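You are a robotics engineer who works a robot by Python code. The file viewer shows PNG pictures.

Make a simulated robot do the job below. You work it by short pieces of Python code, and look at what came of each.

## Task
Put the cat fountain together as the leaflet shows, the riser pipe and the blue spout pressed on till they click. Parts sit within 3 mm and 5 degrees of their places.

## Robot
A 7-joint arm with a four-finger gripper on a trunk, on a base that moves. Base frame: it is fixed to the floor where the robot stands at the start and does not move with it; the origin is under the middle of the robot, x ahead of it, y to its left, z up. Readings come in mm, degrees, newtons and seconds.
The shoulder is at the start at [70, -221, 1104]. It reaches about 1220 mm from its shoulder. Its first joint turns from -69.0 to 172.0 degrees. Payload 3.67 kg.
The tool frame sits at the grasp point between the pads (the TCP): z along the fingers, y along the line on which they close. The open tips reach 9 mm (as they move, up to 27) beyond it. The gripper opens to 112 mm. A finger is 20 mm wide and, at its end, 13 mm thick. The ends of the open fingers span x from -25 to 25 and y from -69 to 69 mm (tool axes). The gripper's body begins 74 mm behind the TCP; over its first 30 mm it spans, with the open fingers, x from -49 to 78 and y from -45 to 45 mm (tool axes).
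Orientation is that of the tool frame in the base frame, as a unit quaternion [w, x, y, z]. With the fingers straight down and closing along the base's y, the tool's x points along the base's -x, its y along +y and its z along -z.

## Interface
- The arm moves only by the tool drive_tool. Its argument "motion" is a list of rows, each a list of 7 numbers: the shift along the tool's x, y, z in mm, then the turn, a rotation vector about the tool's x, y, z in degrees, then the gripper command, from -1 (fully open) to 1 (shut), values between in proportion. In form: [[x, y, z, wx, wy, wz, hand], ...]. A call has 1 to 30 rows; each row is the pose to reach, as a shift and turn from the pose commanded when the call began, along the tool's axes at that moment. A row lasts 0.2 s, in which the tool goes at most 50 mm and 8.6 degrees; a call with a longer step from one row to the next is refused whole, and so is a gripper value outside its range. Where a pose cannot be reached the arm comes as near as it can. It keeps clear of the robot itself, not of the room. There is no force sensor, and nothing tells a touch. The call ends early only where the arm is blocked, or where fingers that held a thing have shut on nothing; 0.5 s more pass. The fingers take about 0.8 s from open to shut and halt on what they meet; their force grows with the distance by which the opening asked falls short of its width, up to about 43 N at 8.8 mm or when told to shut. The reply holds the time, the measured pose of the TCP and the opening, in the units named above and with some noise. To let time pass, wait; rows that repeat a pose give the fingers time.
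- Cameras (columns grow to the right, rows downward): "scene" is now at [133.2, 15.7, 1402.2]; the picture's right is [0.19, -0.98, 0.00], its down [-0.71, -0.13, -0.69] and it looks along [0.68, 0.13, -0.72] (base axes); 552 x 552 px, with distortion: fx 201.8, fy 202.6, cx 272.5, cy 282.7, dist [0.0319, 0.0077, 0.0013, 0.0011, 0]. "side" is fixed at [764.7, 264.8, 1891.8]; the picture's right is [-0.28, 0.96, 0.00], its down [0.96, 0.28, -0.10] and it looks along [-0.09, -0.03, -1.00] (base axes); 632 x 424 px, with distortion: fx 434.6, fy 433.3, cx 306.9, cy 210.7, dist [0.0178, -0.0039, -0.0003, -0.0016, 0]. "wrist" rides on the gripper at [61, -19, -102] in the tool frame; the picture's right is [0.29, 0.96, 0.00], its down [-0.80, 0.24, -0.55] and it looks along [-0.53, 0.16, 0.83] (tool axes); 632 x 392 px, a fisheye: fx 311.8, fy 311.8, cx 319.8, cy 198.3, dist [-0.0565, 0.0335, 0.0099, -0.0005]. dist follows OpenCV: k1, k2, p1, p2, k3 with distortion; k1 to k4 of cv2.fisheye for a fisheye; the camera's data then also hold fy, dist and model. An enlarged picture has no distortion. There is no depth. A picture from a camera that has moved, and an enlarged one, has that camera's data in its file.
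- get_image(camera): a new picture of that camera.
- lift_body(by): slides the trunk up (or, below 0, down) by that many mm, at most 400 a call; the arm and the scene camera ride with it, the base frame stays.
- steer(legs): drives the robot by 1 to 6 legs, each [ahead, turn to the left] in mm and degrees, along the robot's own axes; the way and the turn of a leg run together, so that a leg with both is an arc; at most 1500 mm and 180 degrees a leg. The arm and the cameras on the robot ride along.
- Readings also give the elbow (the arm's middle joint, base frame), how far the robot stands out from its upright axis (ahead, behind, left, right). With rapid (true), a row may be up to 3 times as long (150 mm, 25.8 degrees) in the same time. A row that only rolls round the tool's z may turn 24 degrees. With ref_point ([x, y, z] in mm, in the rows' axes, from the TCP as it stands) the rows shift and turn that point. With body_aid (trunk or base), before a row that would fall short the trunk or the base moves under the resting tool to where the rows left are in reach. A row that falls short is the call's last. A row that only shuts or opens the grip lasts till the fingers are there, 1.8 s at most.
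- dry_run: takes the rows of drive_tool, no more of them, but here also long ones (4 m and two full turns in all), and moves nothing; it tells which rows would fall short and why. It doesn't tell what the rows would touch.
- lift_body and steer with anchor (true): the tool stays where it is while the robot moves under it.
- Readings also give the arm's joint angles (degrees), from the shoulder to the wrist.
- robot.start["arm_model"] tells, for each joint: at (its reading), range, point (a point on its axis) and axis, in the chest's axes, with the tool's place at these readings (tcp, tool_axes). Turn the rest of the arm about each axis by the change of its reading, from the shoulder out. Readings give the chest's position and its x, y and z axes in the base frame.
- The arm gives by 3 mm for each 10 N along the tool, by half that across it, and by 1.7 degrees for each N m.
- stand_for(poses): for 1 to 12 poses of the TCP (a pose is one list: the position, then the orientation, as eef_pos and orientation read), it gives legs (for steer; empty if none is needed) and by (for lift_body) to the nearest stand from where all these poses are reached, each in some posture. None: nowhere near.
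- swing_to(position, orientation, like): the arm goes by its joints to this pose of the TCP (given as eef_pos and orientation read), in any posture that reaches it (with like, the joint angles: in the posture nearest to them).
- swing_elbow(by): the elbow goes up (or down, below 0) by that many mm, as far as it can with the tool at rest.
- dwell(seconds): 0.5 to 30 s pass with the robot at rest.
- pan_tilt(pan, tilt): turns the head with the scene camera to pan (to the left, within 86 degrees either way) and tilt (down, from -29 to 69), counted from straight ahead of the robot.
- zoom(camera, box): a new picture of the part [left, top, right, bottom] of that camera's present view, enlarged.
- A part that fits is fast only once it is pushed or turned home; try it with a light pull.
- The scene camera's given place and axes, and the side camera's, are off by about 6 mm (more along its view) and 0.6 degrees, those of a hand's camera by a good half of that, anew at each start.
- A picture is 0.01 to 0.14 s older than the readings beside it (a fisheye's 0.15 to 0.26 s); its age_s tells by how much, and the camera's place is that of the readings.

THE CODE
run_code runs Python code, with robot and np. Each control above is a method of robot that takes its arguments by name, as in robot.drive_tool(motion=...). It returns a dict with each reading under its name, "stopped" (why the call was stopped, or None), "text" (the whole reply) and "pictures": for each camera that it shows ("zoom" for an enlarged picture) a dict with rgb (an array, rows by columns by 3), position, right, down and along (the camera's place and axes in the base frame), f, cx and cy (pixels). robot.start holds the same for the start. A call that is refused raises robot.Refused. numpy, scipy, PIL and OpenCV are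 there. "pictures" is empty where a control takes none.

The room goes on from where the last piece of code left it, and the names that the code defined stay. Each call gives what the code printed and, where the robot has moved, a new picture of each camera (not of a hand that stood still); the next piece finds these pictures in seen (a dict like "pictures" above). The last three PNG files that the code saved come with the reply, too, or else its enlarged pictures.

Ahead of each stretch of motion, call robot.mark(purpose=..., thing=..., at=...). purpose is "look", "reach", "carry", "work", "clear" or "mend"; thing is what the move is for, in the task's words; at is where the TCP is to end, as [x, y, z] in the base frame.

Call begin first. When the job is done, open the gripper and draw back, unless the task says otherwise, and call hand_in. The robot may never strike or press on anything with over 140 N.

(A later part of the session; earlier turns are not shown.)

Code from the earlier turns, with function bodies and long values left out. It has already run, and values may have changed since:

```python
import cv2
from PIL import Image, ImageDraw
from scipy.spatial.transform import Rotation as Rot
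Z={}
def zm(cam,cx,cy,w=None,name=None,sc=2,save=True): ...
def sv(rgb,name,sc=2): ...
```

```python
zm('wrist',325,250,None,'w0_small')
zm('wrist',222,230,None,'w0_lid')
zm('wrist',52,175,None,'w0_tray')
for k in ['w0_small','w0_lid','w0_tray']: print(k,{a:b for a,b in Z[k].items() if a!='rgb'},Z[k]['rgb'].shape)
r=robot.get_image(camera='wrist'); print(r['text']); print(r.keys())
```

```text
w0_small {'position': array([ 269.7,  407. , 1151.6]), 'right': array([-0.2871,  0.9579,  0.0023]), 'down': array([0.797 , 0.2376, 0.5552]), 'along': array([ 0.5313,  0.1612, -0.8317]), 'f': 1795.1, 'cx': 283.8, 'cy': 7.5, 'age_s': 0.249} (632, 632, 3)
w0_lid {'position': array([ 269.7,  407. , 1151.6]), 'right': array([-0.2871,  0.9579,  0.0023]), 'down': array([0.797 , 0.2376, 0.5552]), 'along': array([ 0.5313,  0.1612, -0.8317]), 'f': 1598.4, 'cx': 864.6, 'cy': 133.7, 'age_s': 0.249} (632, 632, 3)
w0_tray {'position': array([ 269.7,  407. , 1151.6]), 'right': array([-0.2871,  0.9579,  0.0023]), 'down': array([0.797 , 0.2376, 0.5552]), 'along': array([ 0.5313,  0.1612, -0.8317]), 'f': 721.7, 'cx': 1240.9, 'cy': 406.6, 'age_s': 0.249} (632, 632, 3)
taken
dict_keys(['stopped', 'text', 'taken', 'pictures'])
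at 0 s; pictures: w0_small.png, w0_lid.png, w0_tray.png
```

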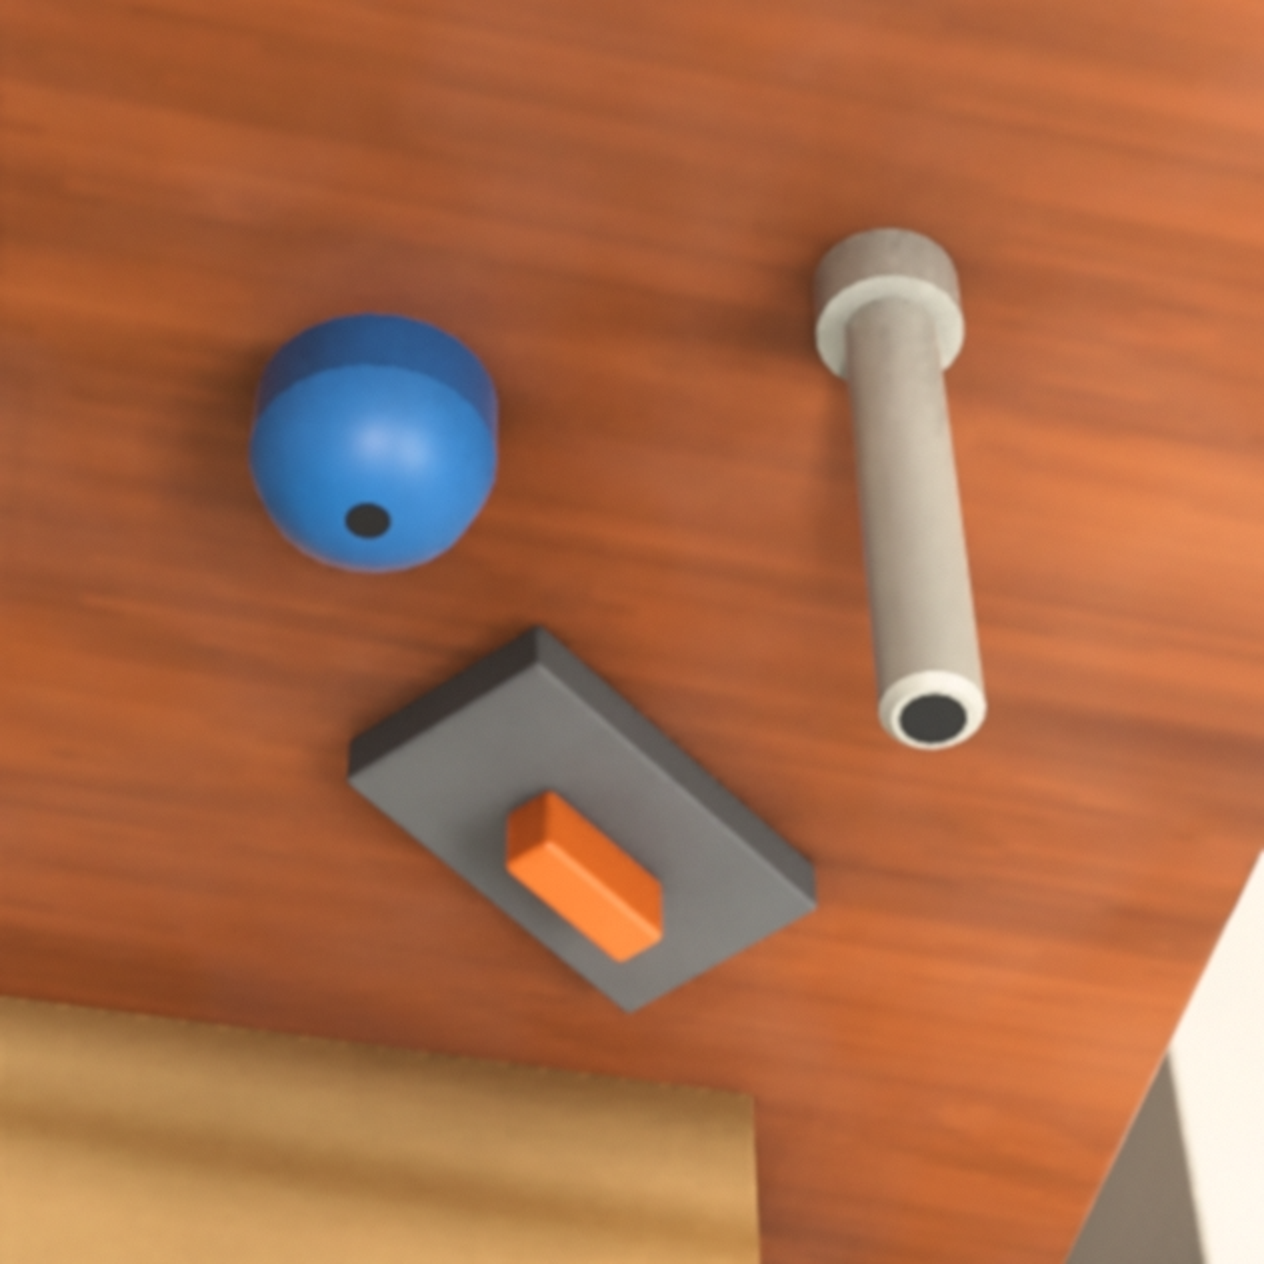

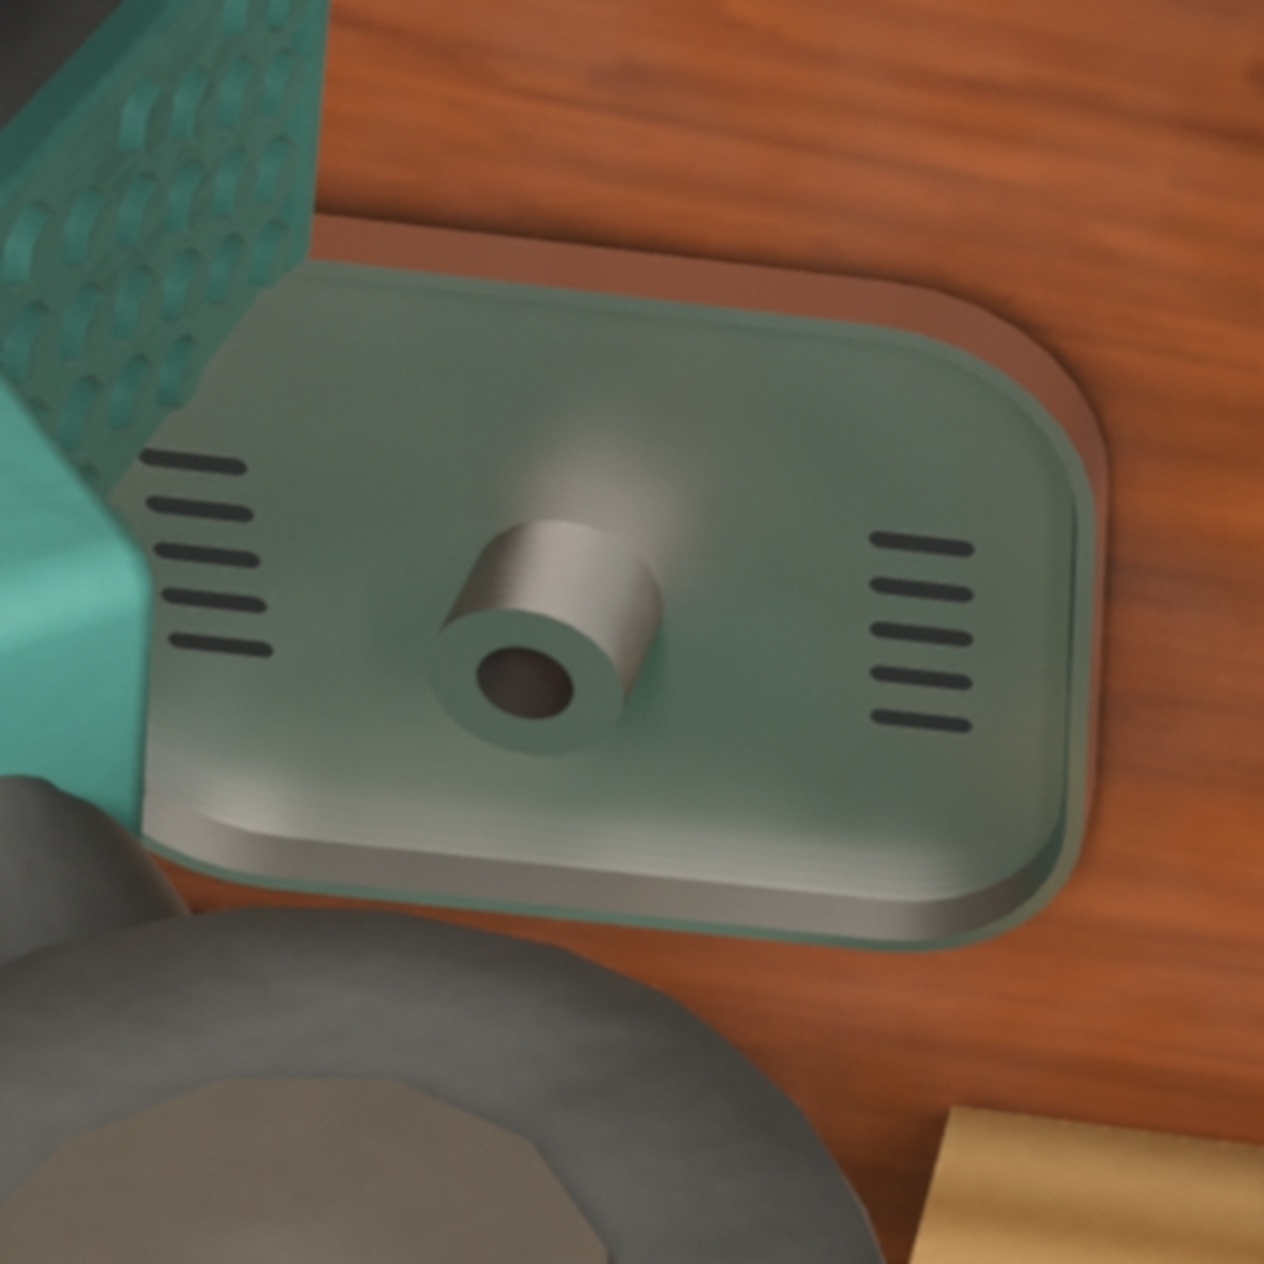

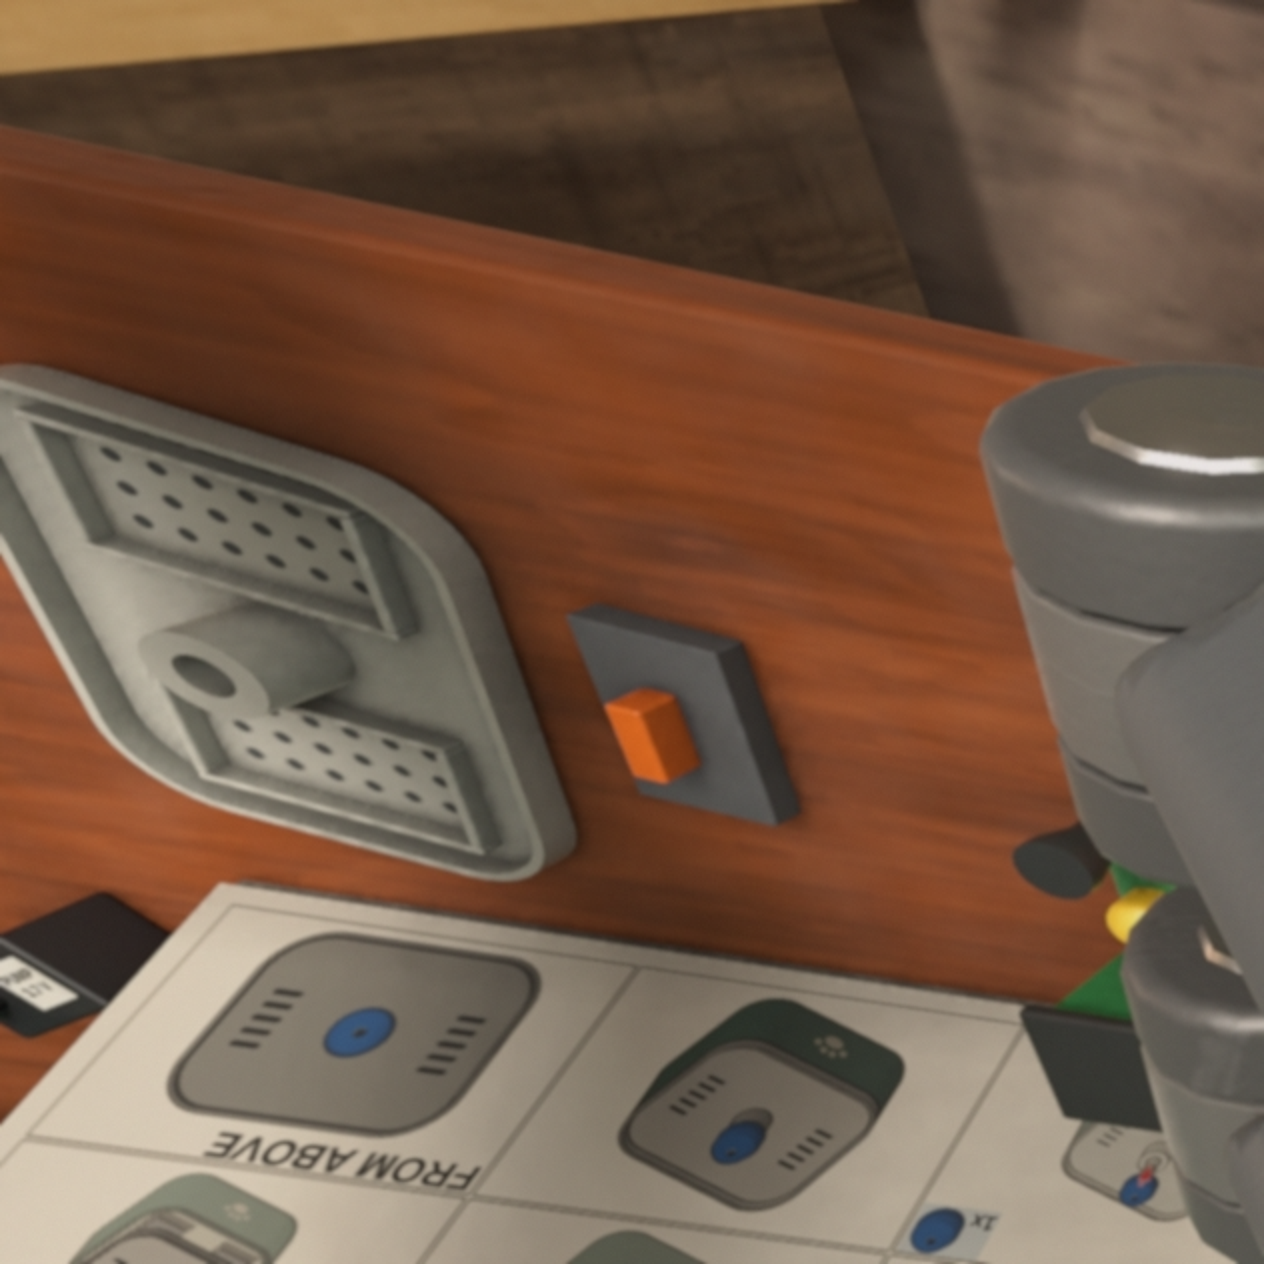

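```python
from scipy.optimize import least_squares
from scipy import ndimage as ndi
CAL={'side':np.zeros(6),'scene':np.zeros(6),'wrist':np.zeros(6)}
def camof(name): return {'s':'side','h':'scene','w':'wrist'}[name[0]]
def nomR(p):
    if 'R0' not in p:
        M=np.stack([p['right'],p['down'],p['along']],1); U,S,Vt=np.linalg.svd(M); p['R0']=U@Vt
    return p['R0']
def campose(name,cal=None):
    p=Z[name]; c=(cal or CAL)[camof(name)]
    R0=nomR(p)
    return p['position']+R0@c[:3], R0@Rot.from_rotvec(np.radians(c[3:6])).as_matrix()
def proj(name,P,cal=None):
    p=Z[name]; C,R=campose(name,cal); q=(np.asarray(P,float)-C)@R
    return np.stack([p['f']*q[...,0]/q[...,2]+p['cx'],p.get('fy',p['f'])*q[...,1]/q[...,2]+p['cy']],-1)
def ray(name,uv,cal=None):
    p=Z[name]; C,R=campose(name,cal)
    d=R@np.array([(uv[0]-p['cx'])/p['f'],(uv[1]-p['cy'])/p.get('fy',p['f']),1]); return C,d/np.linalg.norm(d)
def h2(uv): return (np.array(uv,float)+0.5)/2-0.5
def onz(name,uv,z):
    C,d=ray(name,uv); return C+d*(z-C[2])/d[2]
def tri(obs):
    A=np.zeros((3,3));b=np.zeros(3)
    for n,uv in obs:
        C,d=ray(n,uv); M=np.eye(3)-np.outer(d,d); A+=M;b+=M@C
    return np.linalg.solve(A,b)
def blob(name,uv,r=12,bright=False,ch=None):
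    rgb=Z[name]['rgb'].astype(float); g=rgb.mean(2) if ch is None else rgb[...,ch]
    if bright: g=255-g
    u,v=int(round(uv[0])),int(round(uv[1]))
    l,t=max(u-r,0),max(v-r,0); s=g[t:v+r+1,l:u+r+1]
    k=4; S=cv2.resize(s,None,fx=k,fy=k,interpolation=cv2.INTER_CUBIC)
    cu,cv_=int((u-l+.5)*k),int((v-t+.5)*k)
    lo=np.median(S[cv_-3:cv_+4,cu-3:cu+4]); hi=np.percentile(S,70)
    for it in range(2):
        lab,n=ndi.label(S<(lo+hi)/2); m=lab==lab[cv_,cu]
        if lab[cv_,cu]==0: return None
        ring=ndi.binary_dilation(m,iterations=12)&~ndi.binary_dilation(m,iterations=7)
        hi=np.median(S[ring])
    if m[0].any() or m[-1].any() or m[:,0].any() or m[:,-1].any(): return None
    y,x=ndi.center_of_mass(m)
    return np.array([(x+.5)/k-.5+l,(y+.5)/k-.5+t])
OBS={}
def add(pt,name,uv2,r=None,sig=None,**kw):
    uv=h2(uv2)
    if r:
        b=blob(name,uv,r,**kw)
        if b is None: print('fail',pt,name); return
        if np.linalg.norm(b-uv)>2.5: print('moved',pt,name,b-uv)
        uv=b
    OBS.setdefault(pt,{})[name]=(uv,sig or (0.3 if r else 0.8))
add('spout','s_small',(502,292),12,ch=2);add('spout','h_small',(618,706),10,ch=2);add('spout','w0_small',(367,520),18,ch=2)
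add('riser','s_small',(857,174),12);add('riser','h_small',(295,651),11);add('riser','w0_small',(932,718),22)
add('lidhole','s_lid',(625,419),28);add('lidhole','w0_lid',(525,682),34,ch=1,sig=.6);add('lidhole','h_basin',(477,738),17,ch=1,sig=.6)
for i,(a,b,c) in enumerate(zip([(894,370),(889,414),(884,458),(879,502),(874,547)],[(310,819),(316,798),(323,777),(329,756),(335,735)],[(921,544),(921,589),(921,634),(921,678),(921,720)])):
    add(f'lidL{i}','s_lid',a,26);add(f'lidL{i}','h_basin',b,17);add(f'lidL{i}','w0_lid',c,32)
for i,(a,b,c) in enumerate(zip([(362,305),(357,349),(352,393),(347,438),(341,482)],[(646,826),(650,804),(654,783),(657,762),(661,741)],[None,(199,509),(206,555),(213,600),(220,645)])):
    add(f'lidR{i}','s_lid',a,26);add(f'lidR{i}','h_basin',b,17)
    if c: add(f'lidR{i}','w0_lid',c,32)
for n,a,b,c in [('t0',(526,161),(775,740),(110,454)),('t1',(722,243),(598,697),None),('t2',(487,245),(775,681),(143,521)),('t3',(683,327),(601,640),None),
  ('t4',(334,576),(774,471),(256,752)),('t5',(531,659),(612,436),(449,807)),('t6',(570,574),(609,485),(429,755)),('t7',(644,311),(635,648),(319,574))]:
    add(n,'s_tray',a,9);add(n,'h_tray',b,7)
    if c: add(n,'w0_tray',c,9)
add('ycross','s_sponge',(503,282),16);add('ycross','h_basin',(171,72),11)
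add('blkA','s_sponge',(973,190));add('blkA','h_small',(487,329));add('blkA','w0_small',(754,1166),sig=30)
del OBS['blkA']['w0_small']
add('blkB','s_sponge',(245,63));add('blkB','h_basin',(357,414))
add('blkC','s_sponge',(204,337));add('blkC','h_basin',(402,300))
add('blkBb','s_sponge',(219,55));add('blkBb','h_basin',(390,546));add('blkBb','w0_lid',(953,1107))
add('blkAb','h_small',(547,463));add('blkAb','w0_small',(752,1095))
PTS={}
PRI={'side':[4,4,7,.4,.4,.4],'scene':[4,4,7,.4,.4,.4],'wrist':[2.2,2.2,4,.25,.25,.25]}
def ba(verbose=True,extra=None):
    names=[k for k in OBS if len(OBS[k])>=2]
    x0=np.concatenate([CAL['side'],CAL['scene'],CAL['wrist']]+[tri([(n,o[0]) for n,o in OBS[k].items()]) for k in names])
    ims={}
    for i,k in enumerate(names):
        for n,(uv,s) in OBS[k].items(): ims.setdefault(n,[]).append((i,uv[0],uv[1],s))
    ims={n:np.array(v) for n,v in ims.items()}
    def f(x):
        cal={'side':x[:6],'scene':x[6:12],'wrist':x[12:18]}; P=x[18:].reshape(-1,3)
        res=[cal[c]/PRI[c] for c in cal]
        for n,v in ims.items(): res.append(((proj(n,P[v[:,0].astype(int)],cal)-v[:,1:3])/v[:,3:4]).ravel())
        if extra: res.append(extra(cal,dict(zip(names,P))))
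        return np.concatenate(res)
    s=least_squares(f,x0,loss='soft_l1',f_scale=2.5,x_scale='jac')
    x=s.x; CAL.update({'side':x[:6],'scene':x[6:12],'wrist':x[12:18]}); P=x[18:].reshape(-1,3)
    sd=np.sqrt(np.diag(np.linalg.inv(s.jac.T@s.jac)))
    PTS.update(zip(names,P))
    for j,c in enumerate(CAL): print(c,CAL[c].round(2),'sd',sd[6*j:6*j+6].round(2))
    if verbose:
        for i,k in enumerate(names):
            print(k,P[i].round(1),'sd',sd[18+3*i:21+3*i].round(1),{n:float(np.linalg.norm(proj(n,P[i])-o[0]).round(1)) for n,o in OBS[k].items()})
np.set_printoptions(suppress=True,linewidth=200)
ba()
```

```text
side [-3.24  0.88  0.77 -0.25  0.14  0.25] sd [3.01 3.33 5.18 0.18 0.18 0.2 ]
scene [-2.27  1.51  1.51 -0.06  0.23  0.26] sd [2.59 2.36 3.53 0.18 0.19 0.19]
wrist [ 0.25  0.21 -1.63  0.06  0.03 -0.55] sd [1.96 1.95 3.15 0.18 0.18 0.19]
spout [626.7 484.5 743.5] sd [3.7 2.9 4.4] {'s_small': 0.1, 'h_small': 0.1, 'w0_small': 0.0}
riser [579.8 552.4 810. ] sd [3.4 2.9 4.1] {'s_small': 0.0, 'h_small': 0.1, 'w0_small': 0.0}
lidhole [664.2 318.6 750. ] sd [3.8 2.8 4.3] {'s_lid': 0.0, 'w0_lid': 0.1, 'h_basin': 0.1}
lidL0 [634.8 375.  727.4] sd [3.7 2.8 4.4] {'s_lid': 0.0, 'h_basin': 0.0, 'w0_lid': 0.0}
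lidL1 [644.7 376.6 727.4] sd [3.8 2.8 4.4] {'s_lid': 0.0, 'h_basin': 0.0, 'w0_lid': 0.0}
lidL2 [654.7 378.2 727.4] sd [3.8 2.8 4.4] {'s_lid': 0.1, 'h_basin': 0.1, 'w0_lid': 0.0}
lidL3 [664.6 379.8 727.4] sd [3.8 2.8 4.4] {'s_lid': 0.0, 'h_basin': 0.1, 'w0_lid': 0.0}
lidL4 [674.5 381.3 727.4] sd [3.9 2.8 4.4] {'s_lid': 0.1, 'h_basin': 0.1, 'w0_lid': 0.1}
lidR0 [653.8 255.7 727.1] sd [3.8 2.8 4.4] {'s_lid': 0.1, 'h_basin': 0.1}
lidR1 [663.7 257.3 727.1] sd [3.8 2.8 4.4] {'s_lid': 0.0, 'h_basin': 0.1, 'w0_lid': 0.0}
lidR2 [673.6 258.8 727.1] sd [3.9 2.9 4.4] {'s_lid': 0.1, 'h_basin': 0.2, 'w0_lid': 0.0}
lidR3 [683.6 260.4 727.1] sd [3.9 2.9 4.4] {'s_lid': 0.1, 'h_basin': 0.1, 'w0_lid': 0.0}
lidR4 [693.5 262.  727.1] sd [4.  2.9 4.4] {'s_lid': 0.1, 'h_basin': 0.3, 'w0_lid': 0.0}
t0 [ 635.3 -252.5  719.7] sd [4.2 4.7 4.7] {'s_tray': 0.1, 'h_tray': 0.0, 'w0_tray': 0.0}
t1 [ 641.8 -196.4  719.9] sd [4.2 4.4 4.6] {'s_tray': 0.0, 'h_tray': 0.0}
t2 [ 659.3 -255.3  719.8] sd [4.3 4.7 4.7] {'s_tray': 0.0, 'h_tray': 0.1, 'w0_tray': 0.0}
t3 [ 665.9 -199.2  720. ] sd [4.3 4.4 4.6] {'s_tray': 0.0, 'h_tray': 0.1}
t4 [ 753.3 -266.2  719.9] sd [4.7 4.9 4.7] {'s_tray': 0.1, 'h_tray': 0.0, 'w0_tray': 0.1}
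t5 [ 759.7 -210.2  720.2] sd [4.6 4.6 4.7] {'s_tray': 0.1, 'h_tray': 0.1, 'w0_tray': 0.2}
t6 [ 735.7 -207.4  720.1] sd [4.5 4.5 4.7] {'s_tray': 0.1, 'h_tray': 0.1, 'w0_tray': 0.1}
t7 [ 664.6 -210.4  719.9] sd [4.3 4.5 4.6] {'s_tray': 0.1, 'h_tray': 0.1, 'w0_tray': 0.1}
ycross [812.7 456.2 914.9] sd [4.2 2.9 3.7] {'s_sponge': 0.0, 'h_basin': 0.1}
blkA [762.3 592.6 788.8] sd [4.3 3.3 4.4] {'s_sponge': 0.2, 'h_small': 0.3}
blkB [782.8 402.1 788.4] sd [4.3 2.9 4.3] {'s_sponge': 0.2, 'h_basin': 0.3}
blkC [853.6 410.7 787.4] sd [4.6 3.1 4.4] {'s_sponge': 0.1, 'h_basin': 0.2}
blkBb [783.7 403.4 717.4] sd [4.4 3.1 4.6] {'s_sponge': 0.6, 'h_basin': 0.2, 'w0_lid': 0.3}
blkAb [763.4 593.6 716.7] sd [4.7 3.5 4.9] {'h_small': 0.0, 'w0_small': 0.0}
at 0 s; pictures: none, as the robot has not moved
```

```python
def flat(cal,P):
    r=[]
    for grp in (['lidL%d'%i for i in range(5)]+['lidR%d'%i for i in range(5)],['t%d'%i for i in range(8)]):
        z=np.array([P[k][2] for k in grp]); r+=list((z-z.mean())/0.06)
    return np.array(r)
ba(False,flat)
for k in PTS: print(k,PTS[k].round(1))
ZT=717
def oz(name,uv2,z): return onz(name,h2(uv2),z)
print('sponge bottom',[oz('s_sponge',u,ZT).round(1) for u in [(541,526),(474,636)]])
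for z in (742,747,752): print('sponge top',z,[oz('s_sponge',u,z).round(1) for u in [(560,541),(631,585),(561,700),(490,656)]])
print('pump bottom',[oz('s_pump',u,ZT).round(1) for u in [(697,363)]])
for z in (742,747,752): print('pump top',z,[oz('s_pump',u,z).round(1) for u in [(416,428),(628,351),(674,502),(465,581)]])
print('wall',[oz('s_sponge',u,ZT).round(1) for u in [(0,697),(715,840)]], oz('s_basin',(0,763),ZT))
zm('scene',190,235,None,'h_tools')
zm('side',455,55,130,'s_grip0')
zm('scene',75,275,150,'h_grip0')
```

```text
side [-2.51  1.46  1.13 -0.16  0.06  0.28] sd [2.66 3.28 4.99 0.14 0.09 0.2 ]
scene [-2.31  0.82  0.91 -0.17  0.31  0.2 ] sd [2.59 2.25 3.48 0.1  0.15 0.15]
wrist [ 0.05 -0.1  -1.79  0.19 -0.05 -0.59] sd [1.93 1.93 3.1  0.08 0.12 0.17]
spout [625.8 483.3 742.5]
riser [579.1 551.3 809. ]
lidhole [663.3 317.3 749.3]
lidL0 [633.9 373.7 726.6]
lidL1 [643.8 375.3 726.6]
lidL2 [653.7 376.9 726.6]
lidL3 [663.7 378.5 726.6]
lidL4 [673.6 380.  726.6]
lidR0 [652.8 254.4 726.6]
lidR1 [662.8 256.  726.6]
lidR2 [672.7 257.5 726.6]
lidR3 [682.6 259.1 726.6]
lidR4 [692.6 260.7 726.6]
t0 [ 634.1 -253.8  720.5]
t1 [ 640.7 -197.8  720.5]
t2 [ 658.2 -256.6  720.5]
t3 [ 664.8 -200.6  720.5]
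t4 [ 752.1 -267.6  720.5]
t5 [ 758.6 -211.6  720.5]
t6 [ 734.6 -208.8  720.5]
t7 [ 663.5 -211.7  720.5]
ycross [812.1 455.3 913.7]
blkA [761.5 591.5 787.4]
blkB [782.  400.9 787.4]
blkC [852.8 409.5 786.3]
blkBb [782.8 402.1 716.3]
blkAb [762.5 592.3 715.2]
sponge bottom [array([882. , 521.2, 717. ]), array([915.6, 511.2, 717. ])]
sponge top 742 [array([882. , 521.6, 742. ]), array([887.9, 542.9, 742. ]), array([922.2, 532.6, 742. ]), array([916.3, 511.4, 742. ])]
sponge top 747 [array([881.5, 520.5, 747. ]), array([887.4, 541.7, 747. ]), array([921.5, 531.5, 747. ]), array([915.7, 510.3, 747. ])]
sponge top 752 [array([881. , 519.4, 752. ]), array([886.9, 540.5, 752. ]), array([920.8, 530.3, 752. ]), array([915. , 509.2, 752. ])]
pump bottom [array([ 847.1, -360.2,  717. ])]
pump top 742 [array([ 876.2, -402. ,  742. ]), array([ 847.1, -362.5,  742. ]), array([ 876. , -341.8,  742. ]), array([ 905.3, -380.5,  742. ])]
pump top 747 [array([ 875.7, -399.1,  747. ]), array([ 846.7, -359.7,  747. ]), array([ 875.5, -339.2,  747. ]), array([ 904.6, -377.7,  747. ])]
pump top 752 [array([ 875.2, -396.2,  752. ]), array([ 846.4, -357. ,  752. ]), array([ 875.1, -336.6,  752. ]), array([ 904. , -374.9,  752. ])]
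wall [array([967. , 390.9, 717. ]), array([950.1, 588.5, 717. ])] [983.92917653 142.39561183 717.        ]
at 0 s; pictures: h_tools.png, s_grip0.png, h_grip0.png
```

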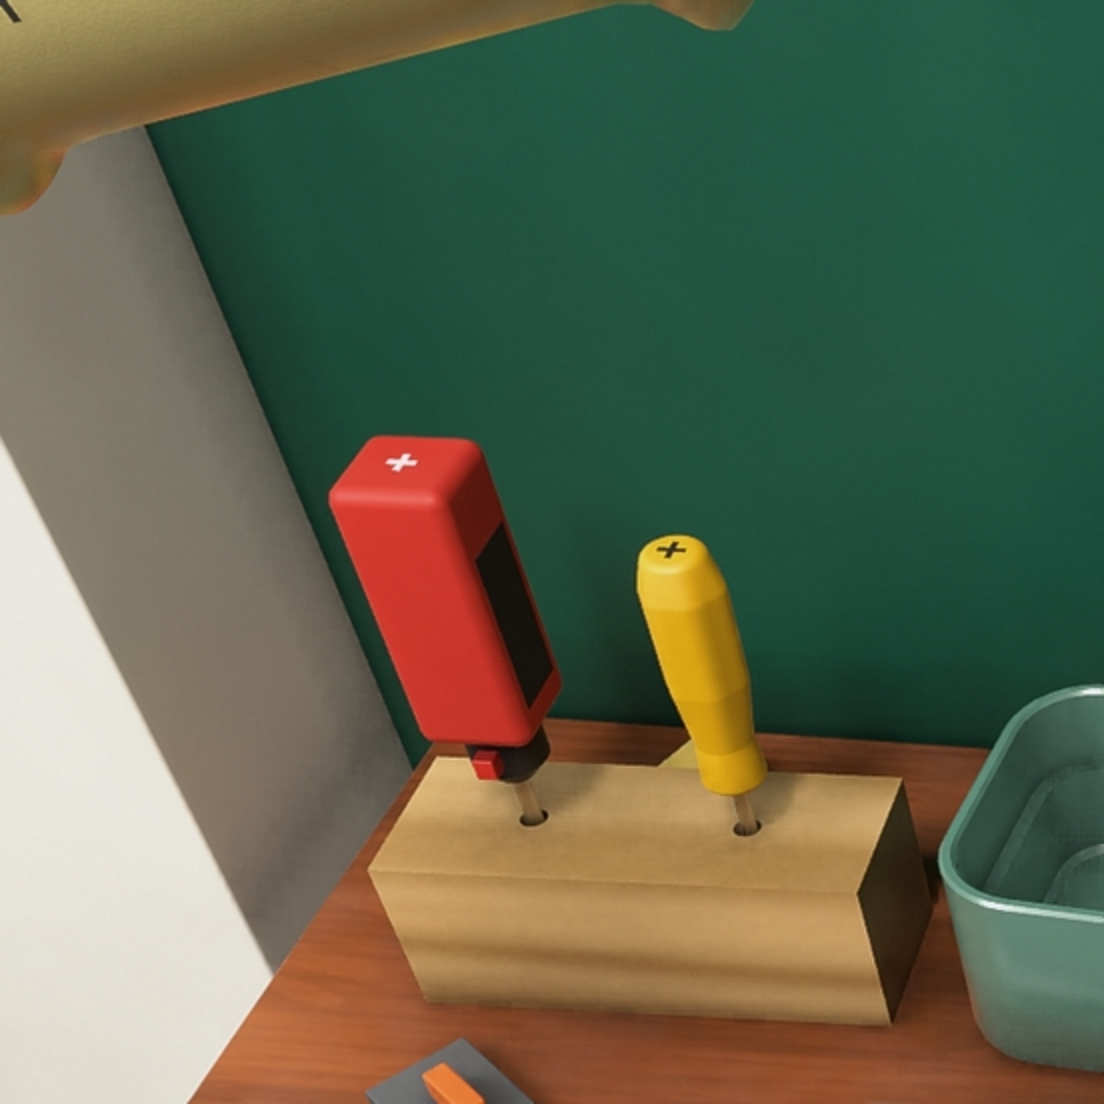

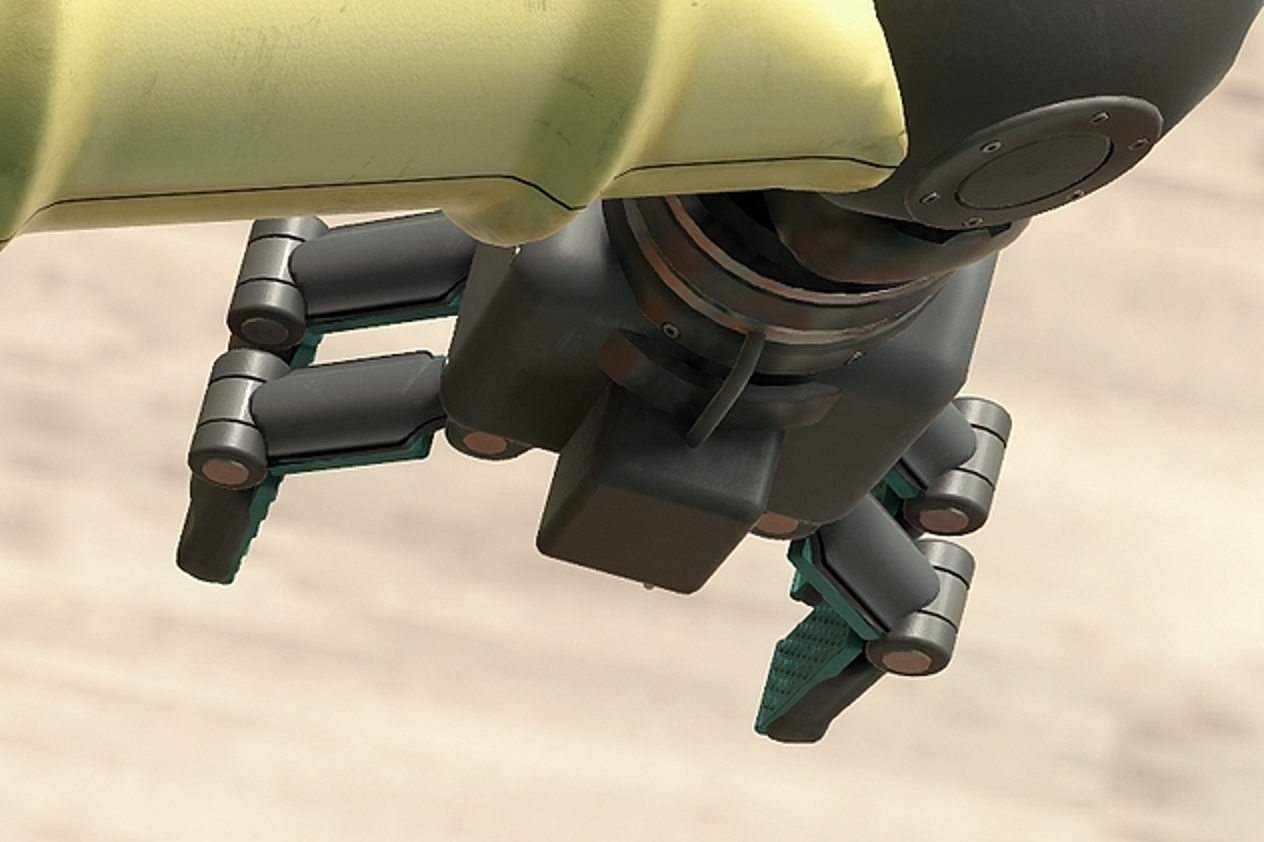

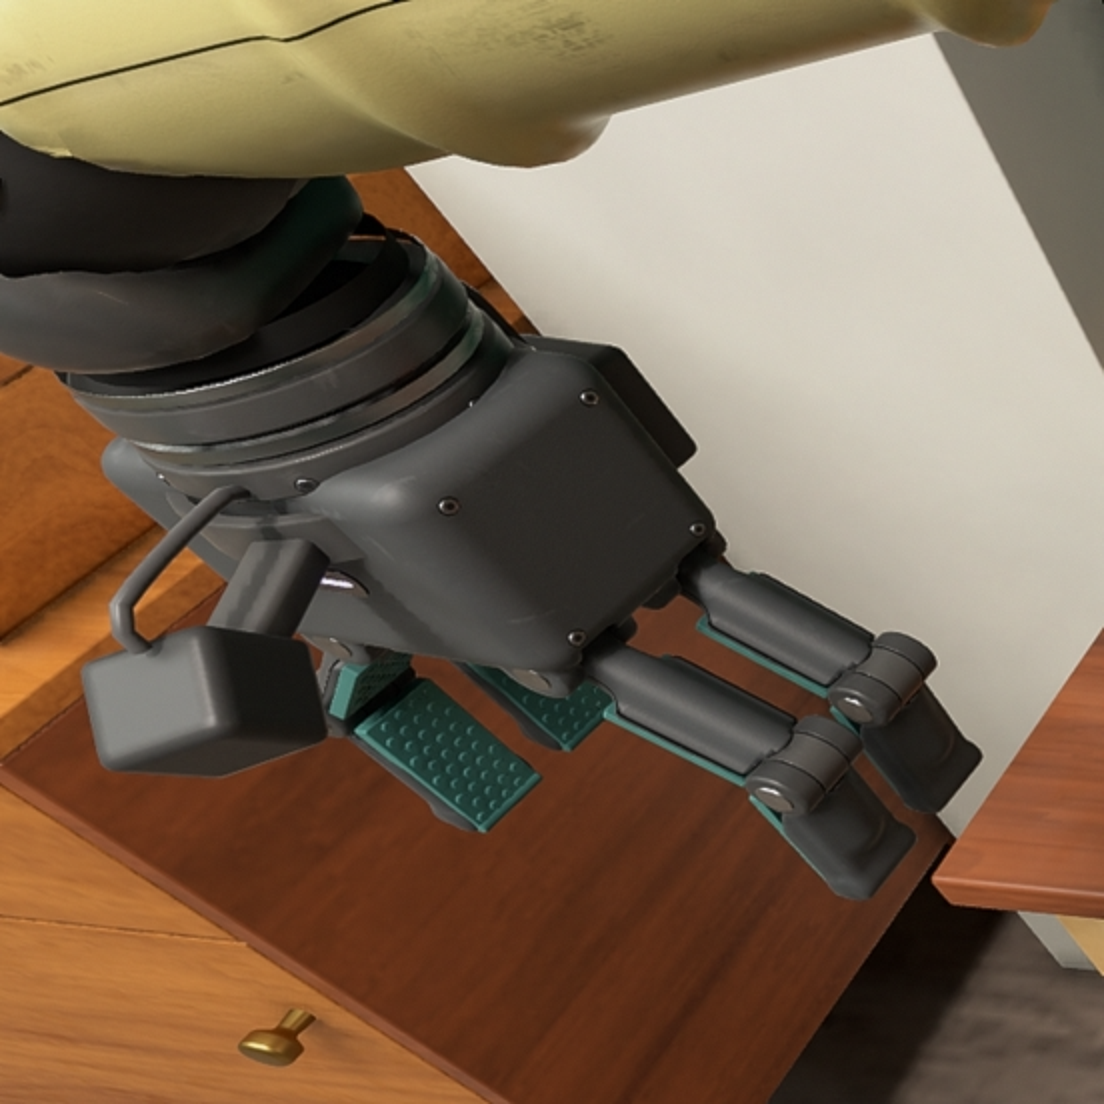

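```python
add('rcross','s_sponge',(919,370),18,bright=True,ch=1);add('rcross','h_tools',(401,462),12,bright=True,ch=1)
ba(False,flat); print(PTS['rcross'])
zm('side',500,350,220,'s_wall')
zm('side',455,50,200,'s_grip1')
zm('scene',110,120,240,'h_wall')
r=robot.dry_run(motion=[[-300,0,0,0,0,0,-1]]); print(r)
print(robot.stand_for(poses=[[901,526,745,0,0,1,0],[875,-369,745,0,0,1,0],[696,-233,745,0,0,1,0]]))
```

```text
side [-2.41  1.32  0.92 -0.18  0.04  0.28] sd [2.65 3.25 4.95 0.13 0.08 0.2 ]
scene [-2.26  0.74  0.89 -0.18  0.31  0.2 ] sd [2.58 2.24 3.47 0.1  0.15 0.15]
wrist [ 0.04 -0.1  -1.61  0.19 -0.06 -0.6 ] sd [1.93 1.93 3.06 0.08 0.12 0.17]
[804.03691767 543.25174015 943.78744125]
{'stopped': None, 'text': 'every row is in reach', 'every row is in reach': '', 'pictures': {}}
{'stopped': None, 'text': 'legs: [[0.0, 45.0], [318.2, 0.0], [0.0, -45.0]]\nby: 0.0', 'legs': [[0.0, 45.0], [318.2, 0.0], [0.0, -45.0]], 'by': 0.0, 'pictures': {}}
at 0 s; pictures: scene, wrist, side, s_wall.png, s_grip1.png, h_wall.png
```

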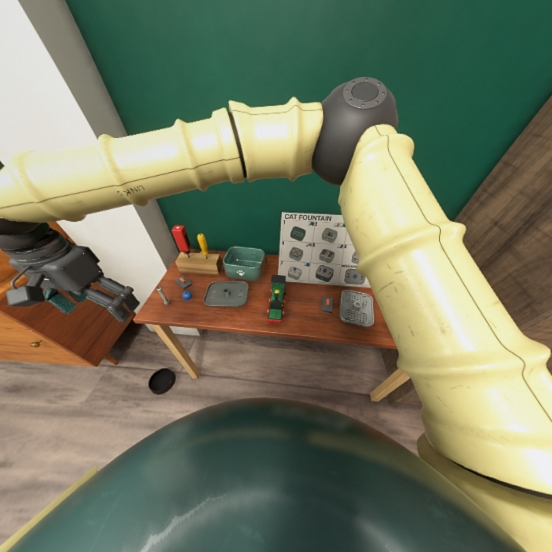

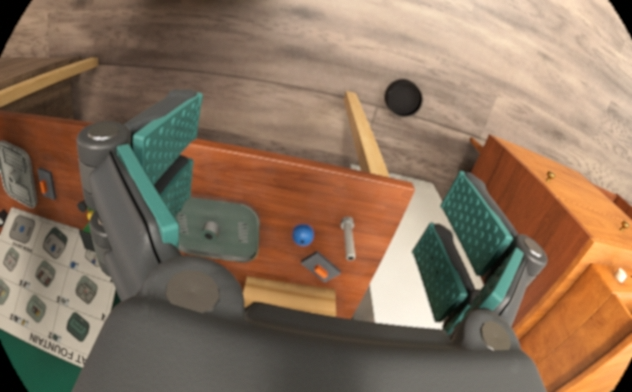

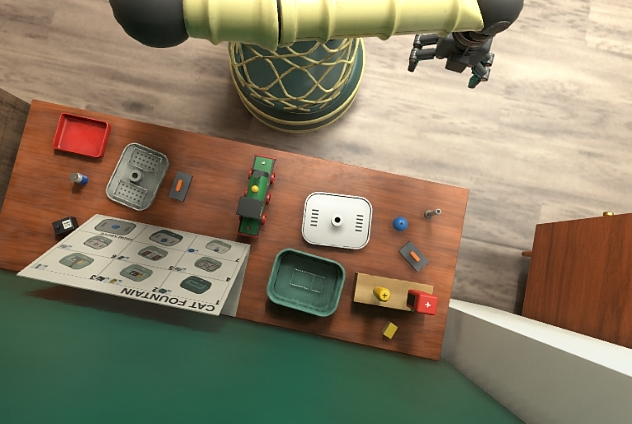

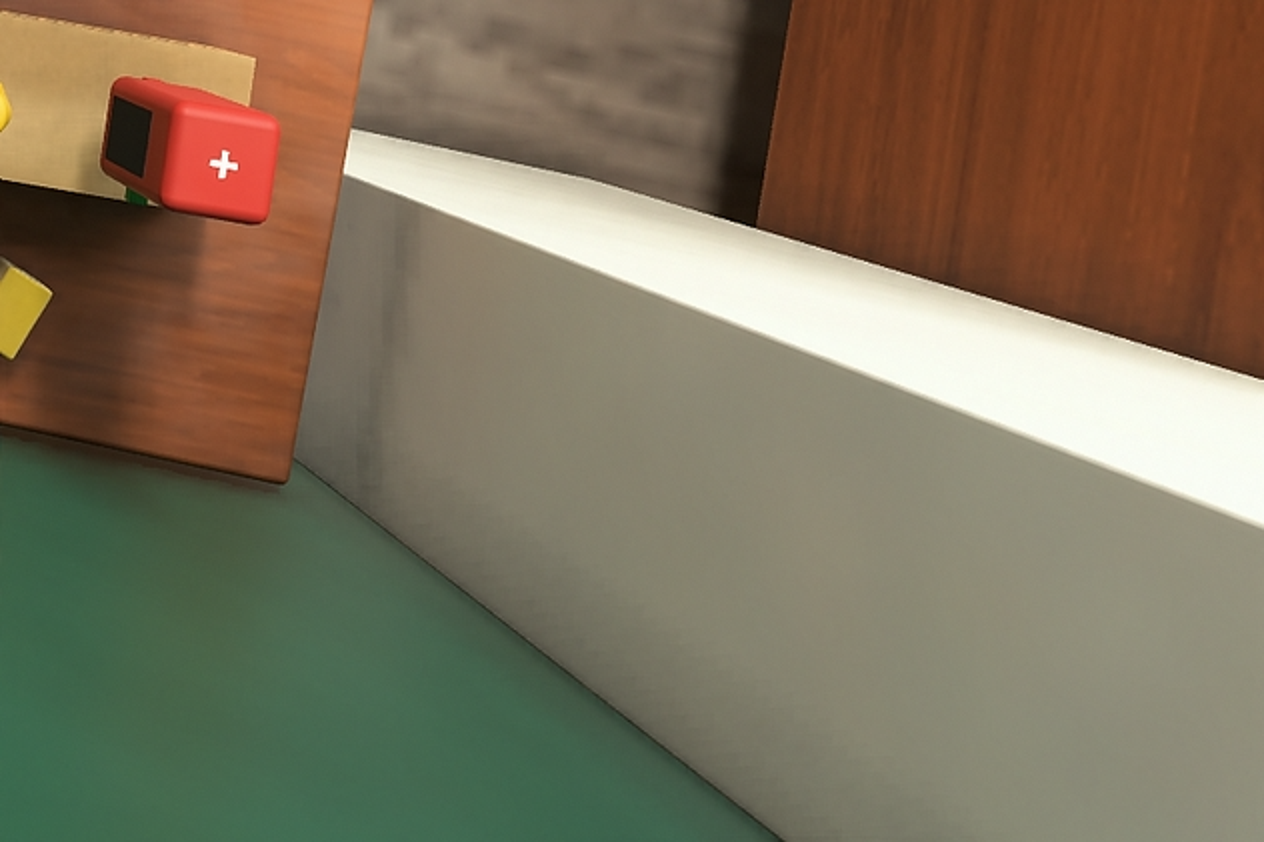

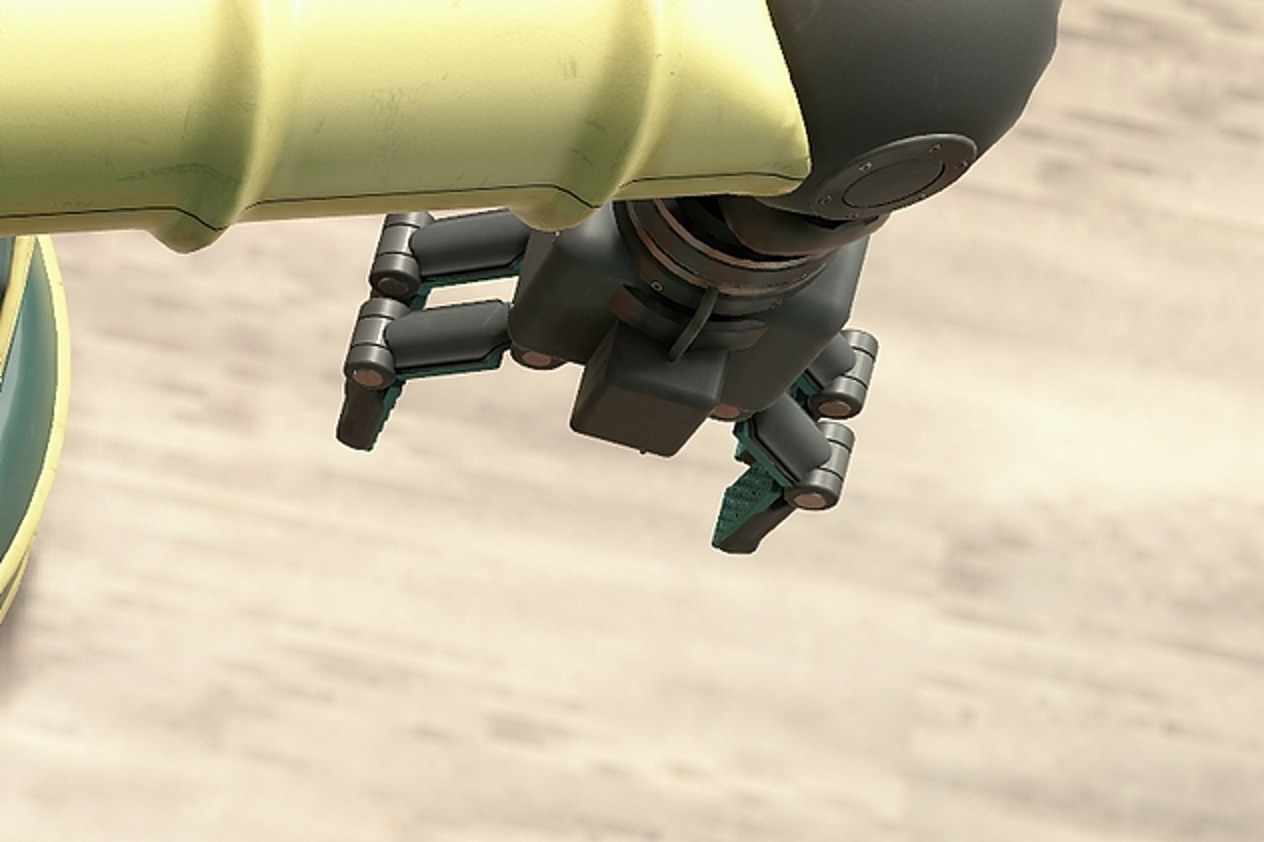

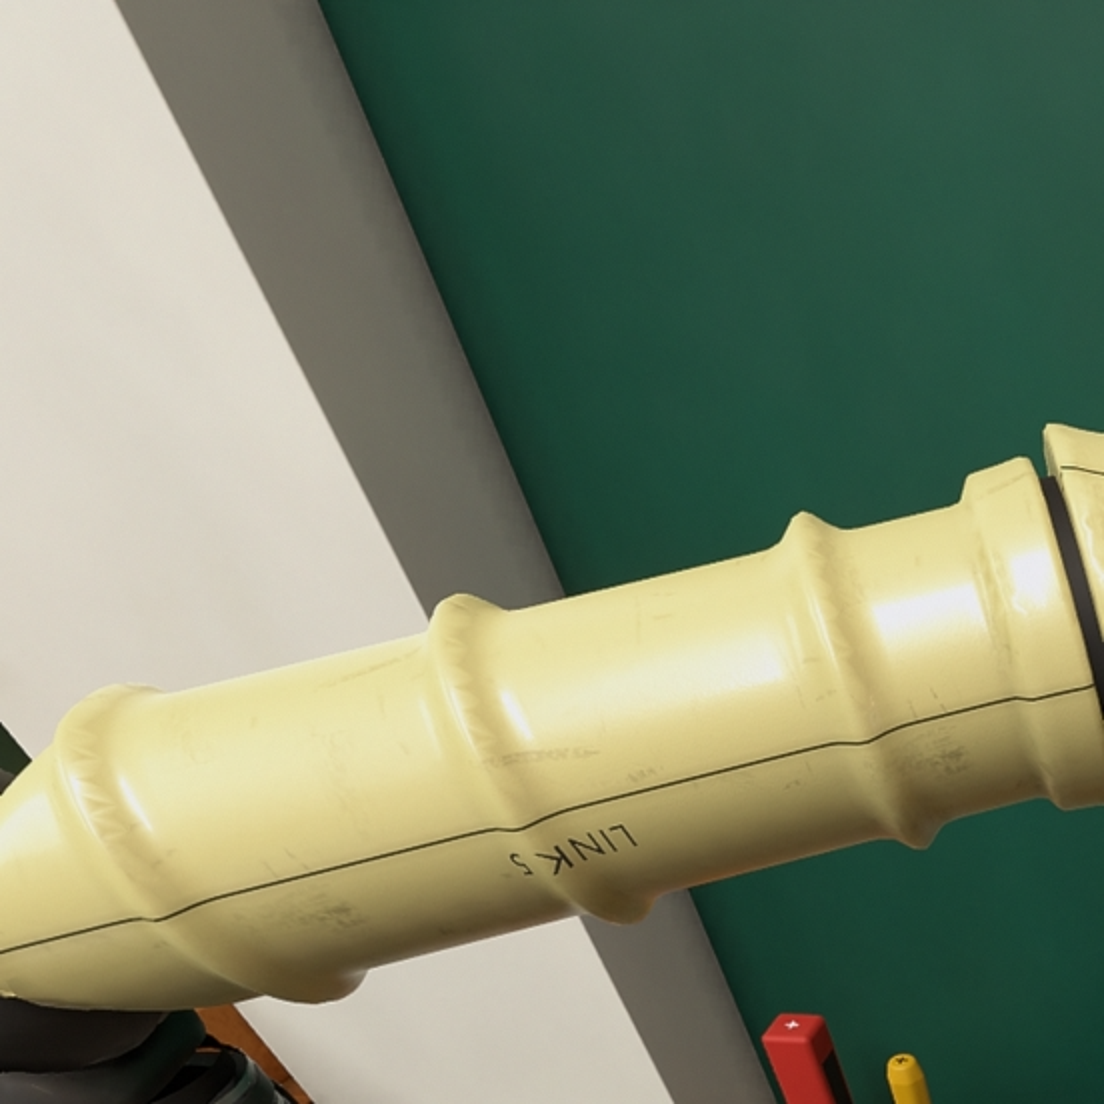

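```python
def vline(obs):
    A=[];b=[]
    for n,uv in obs:
        C,d=ray(n,h2(uv)); nn=np.array([-d[1],d[0]]); nn/=np.linalg.norm(nn); A.append(nn); b.append(nn@C[:2])
    x=np.linalg.lstsq(np.array(A),np.array(b),rcond=None)[0]; return x,(np.array(A)@x-b).round(1)
print('wall corner',vline([('s_wall',(296,459)),('s_wall',(785,840)),('h_wall',(319,0)),('h_wall',(566,595)),('h_tools',(146,126)),('h_tools',(411,768))]))
print('pillar corner',vline([('s_wall',(345,174)),('s_wall',(1262,528)),('h_wall',(115,0)),('h_wall',(428,622)),('h_tools',(0,432)),('h_tools',(271,972))]))
# full-picture ray helper
def fullray(cam,p,uv):
    K=np.array([[p['f'],0,p['cx']],[0,p['fy'],p['cy']],[0,0,1]])
    if p['model']=='fisheye': x=cv2.fisheye.undistortPoints(np.array([[uv]],float),K,p['dist'])[0,0]
    else: x=cv2.undistortPoints(np.array([[uv]],float),K,p['dist'])[0,0]
    nm={'side':'s','scene':'h','wrist':'w'}[cam]+'_tmp'; Z[nm]=p; C,R=campose(nm); d=R@np.array([x[0],x[1],1]); return C,d/np.linalg.norm(d)
def fz(cam,p,uv,z):
    C,d=fullray(cam,p,uv); return C+d*(z-C[2])/d[2]
def trir(rs):
    A=np.zeros((3,3));b=np.zeros(3)
    for C,d in rs:
        M=np.eye(3)-np.outer(d,d); A+=M;b+=M@C
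    return np.linalg.solve(A,b)
S0=robot.start['pictures']['side'];H0=robot.start['pictures']['scene'];W0=robot.start['pictures']['wrist']
print('table',[fz('side',S0,u,716).round() for u in [(33,99),(469,189),(440,360),(0,268)]])
print('leaflet bottom',[fz('side',S0,u,719).round() for u in [(96,213),(251,244)]])
TL=trir([fullray('side',S0,(219,316)),fullray('scene',H0,(281.5,212))]);print('leaflet top',TL.round(),fz('side',S0,(16,276),TL[2]).round())
print('battery',fz('side',S0,(84,181),717).round(),fz('side',S0,(76,177),777).round())
print('train cab',trir([fullray('side',S0,(250,207)),fullray('scene',H0,(279,279))]).round())
print('base edge',[fz('side',S0,u,60).round() for u in [(290,131),(229,70),(365,60)]])
print('bowl',fz('scene',H0,(162,381),30).round(),'leg',fz('scene',H0,(196,378),0).round(),fz('scene',H0,(373,400),0).round())
print('cabinet',trir([fullray('side',S0,(536,224)),fullray('wrist',W0,(490,135))]).round(), fz('scene',H0,(115,362),0).round())
T0=np.array([330.8,425.7,1049.4]); Rd=np.diag([-1.,1,-1])
def tl(P): return ((P-T0)@Rd).round(1)
# knuckles
for u in [(226,472),(906,662),(485,441),(776,523)]:
    C,d=ray('s_grip0',h2(u)); P=C+d*(T0[0]+26-C[0])/d[0]; print('knuckle',tl(P))
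for u in [(537,548),(692,592),(585,476),(762,520)]:
    C,d=ray('s_grip0',h2(u)); P=C+d*(T0[0]+49-C[0])/d[0]; print('box',tl(P))
Wc=T0+[0,0,221.5]
for u in [(1060,20),(1030,100),(985,150)]:
    C,d=ray('s_grip1',h2(u)); print('ball r',np.linalg.norm(np.cross(Wc-C,d)))
ax=np.array([-0.4061, 0.9006, -0.1547])
for u in [(190,251),(560,229),(350,217),(700,196)]:
    C,d=ray('s_grip1',h2(u)); n=np.cross(ax,d); print('forearm r',abs((Wc-C)@n)/np.linalg.norm(n))
for u in [(448,506),(589,398),(576,637),(697,528)]:
    C,d=ray('h_grip0',h2(u)); print('screw',[tl(C+d*(T0[1]-yy-C[1])/d[1]) for yy in (36,40,44)])
```

```text
wall corner (array([946.92118374, 710.36871433]), array([ 0.3, -0.2,  0.8,  0.2,  0.1, -1.1]))
pillar corner (array([804.99788675, 701.79223717]), array([-0.1,  0.1,  0.7, -0.8,  0.6, -0.5]))
table [array([ 569., -578.,  716.]), array([481., 641., 716.]), array([943., 677., 716.]), array([1031., -508.,  716.])]
leaflet bottom [array([ 822., -311.,  719.]), array([788., 113., 719.])]
leaflet top [942. 126. 983.] [ 978. -296.  983.]
battery [ 748. -371.  717.] [ 745. -361.  777.]
train cab [700.  96. 823.]
base edge [array([288.,  51.,  60.]), array([ 100., -280.,   60.]), array([-107.,  278.,   60.])]
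bowl [451. 786.  30.] leg [511. 596.   0.] [ 591. -523.    0.]
cabinet [ 421. 1081.  223.] [ 519. 1184.    0.]
knuckle [-26.  -67.8 -33.9]
knuckle [-26.   72.4 -32.5]
knuckle [-26.  -26.5 -72.3]
knuckle [-26.   30.8 -71.4]
box [-49.  -13.8 -82.7]
box [-49.   16.3 -82.1]
box [ -49.   -14.8 -112.9]
box [ -49.    17.5 -114.4]
ball r 44.052105479913784
ball r 45.29403930774537
ball r 45.05502311457763
forearm r 44.38262603581329
forearm r 44.83804250327694
forearm r 39.18153701097547
forearm r 39.44974412752757
screw [array([  15.2,  -36. , -125.8]), array([  17.2,  -40. , -128.2]), array([  19.1,  -44. , -130.7])]
screw [array([ -23.6,  -36. , -125.6]), array([ -21.2,  -40. , -128. ]), array([ -18.8,  -44. , -130.4])]
screw [array([ 15.2, -36. , -83.2]), array([ 17.2, -40. , -86.1]), array([ 19.1, -44. , -89. ])]
screw [array([-23.7, -36. , -83.2]), array([-21.3, -40. , -86.1]), array([-18.9, -44. , -89. ])]
at 0 s; pictures: none, as the robot has not moved
```

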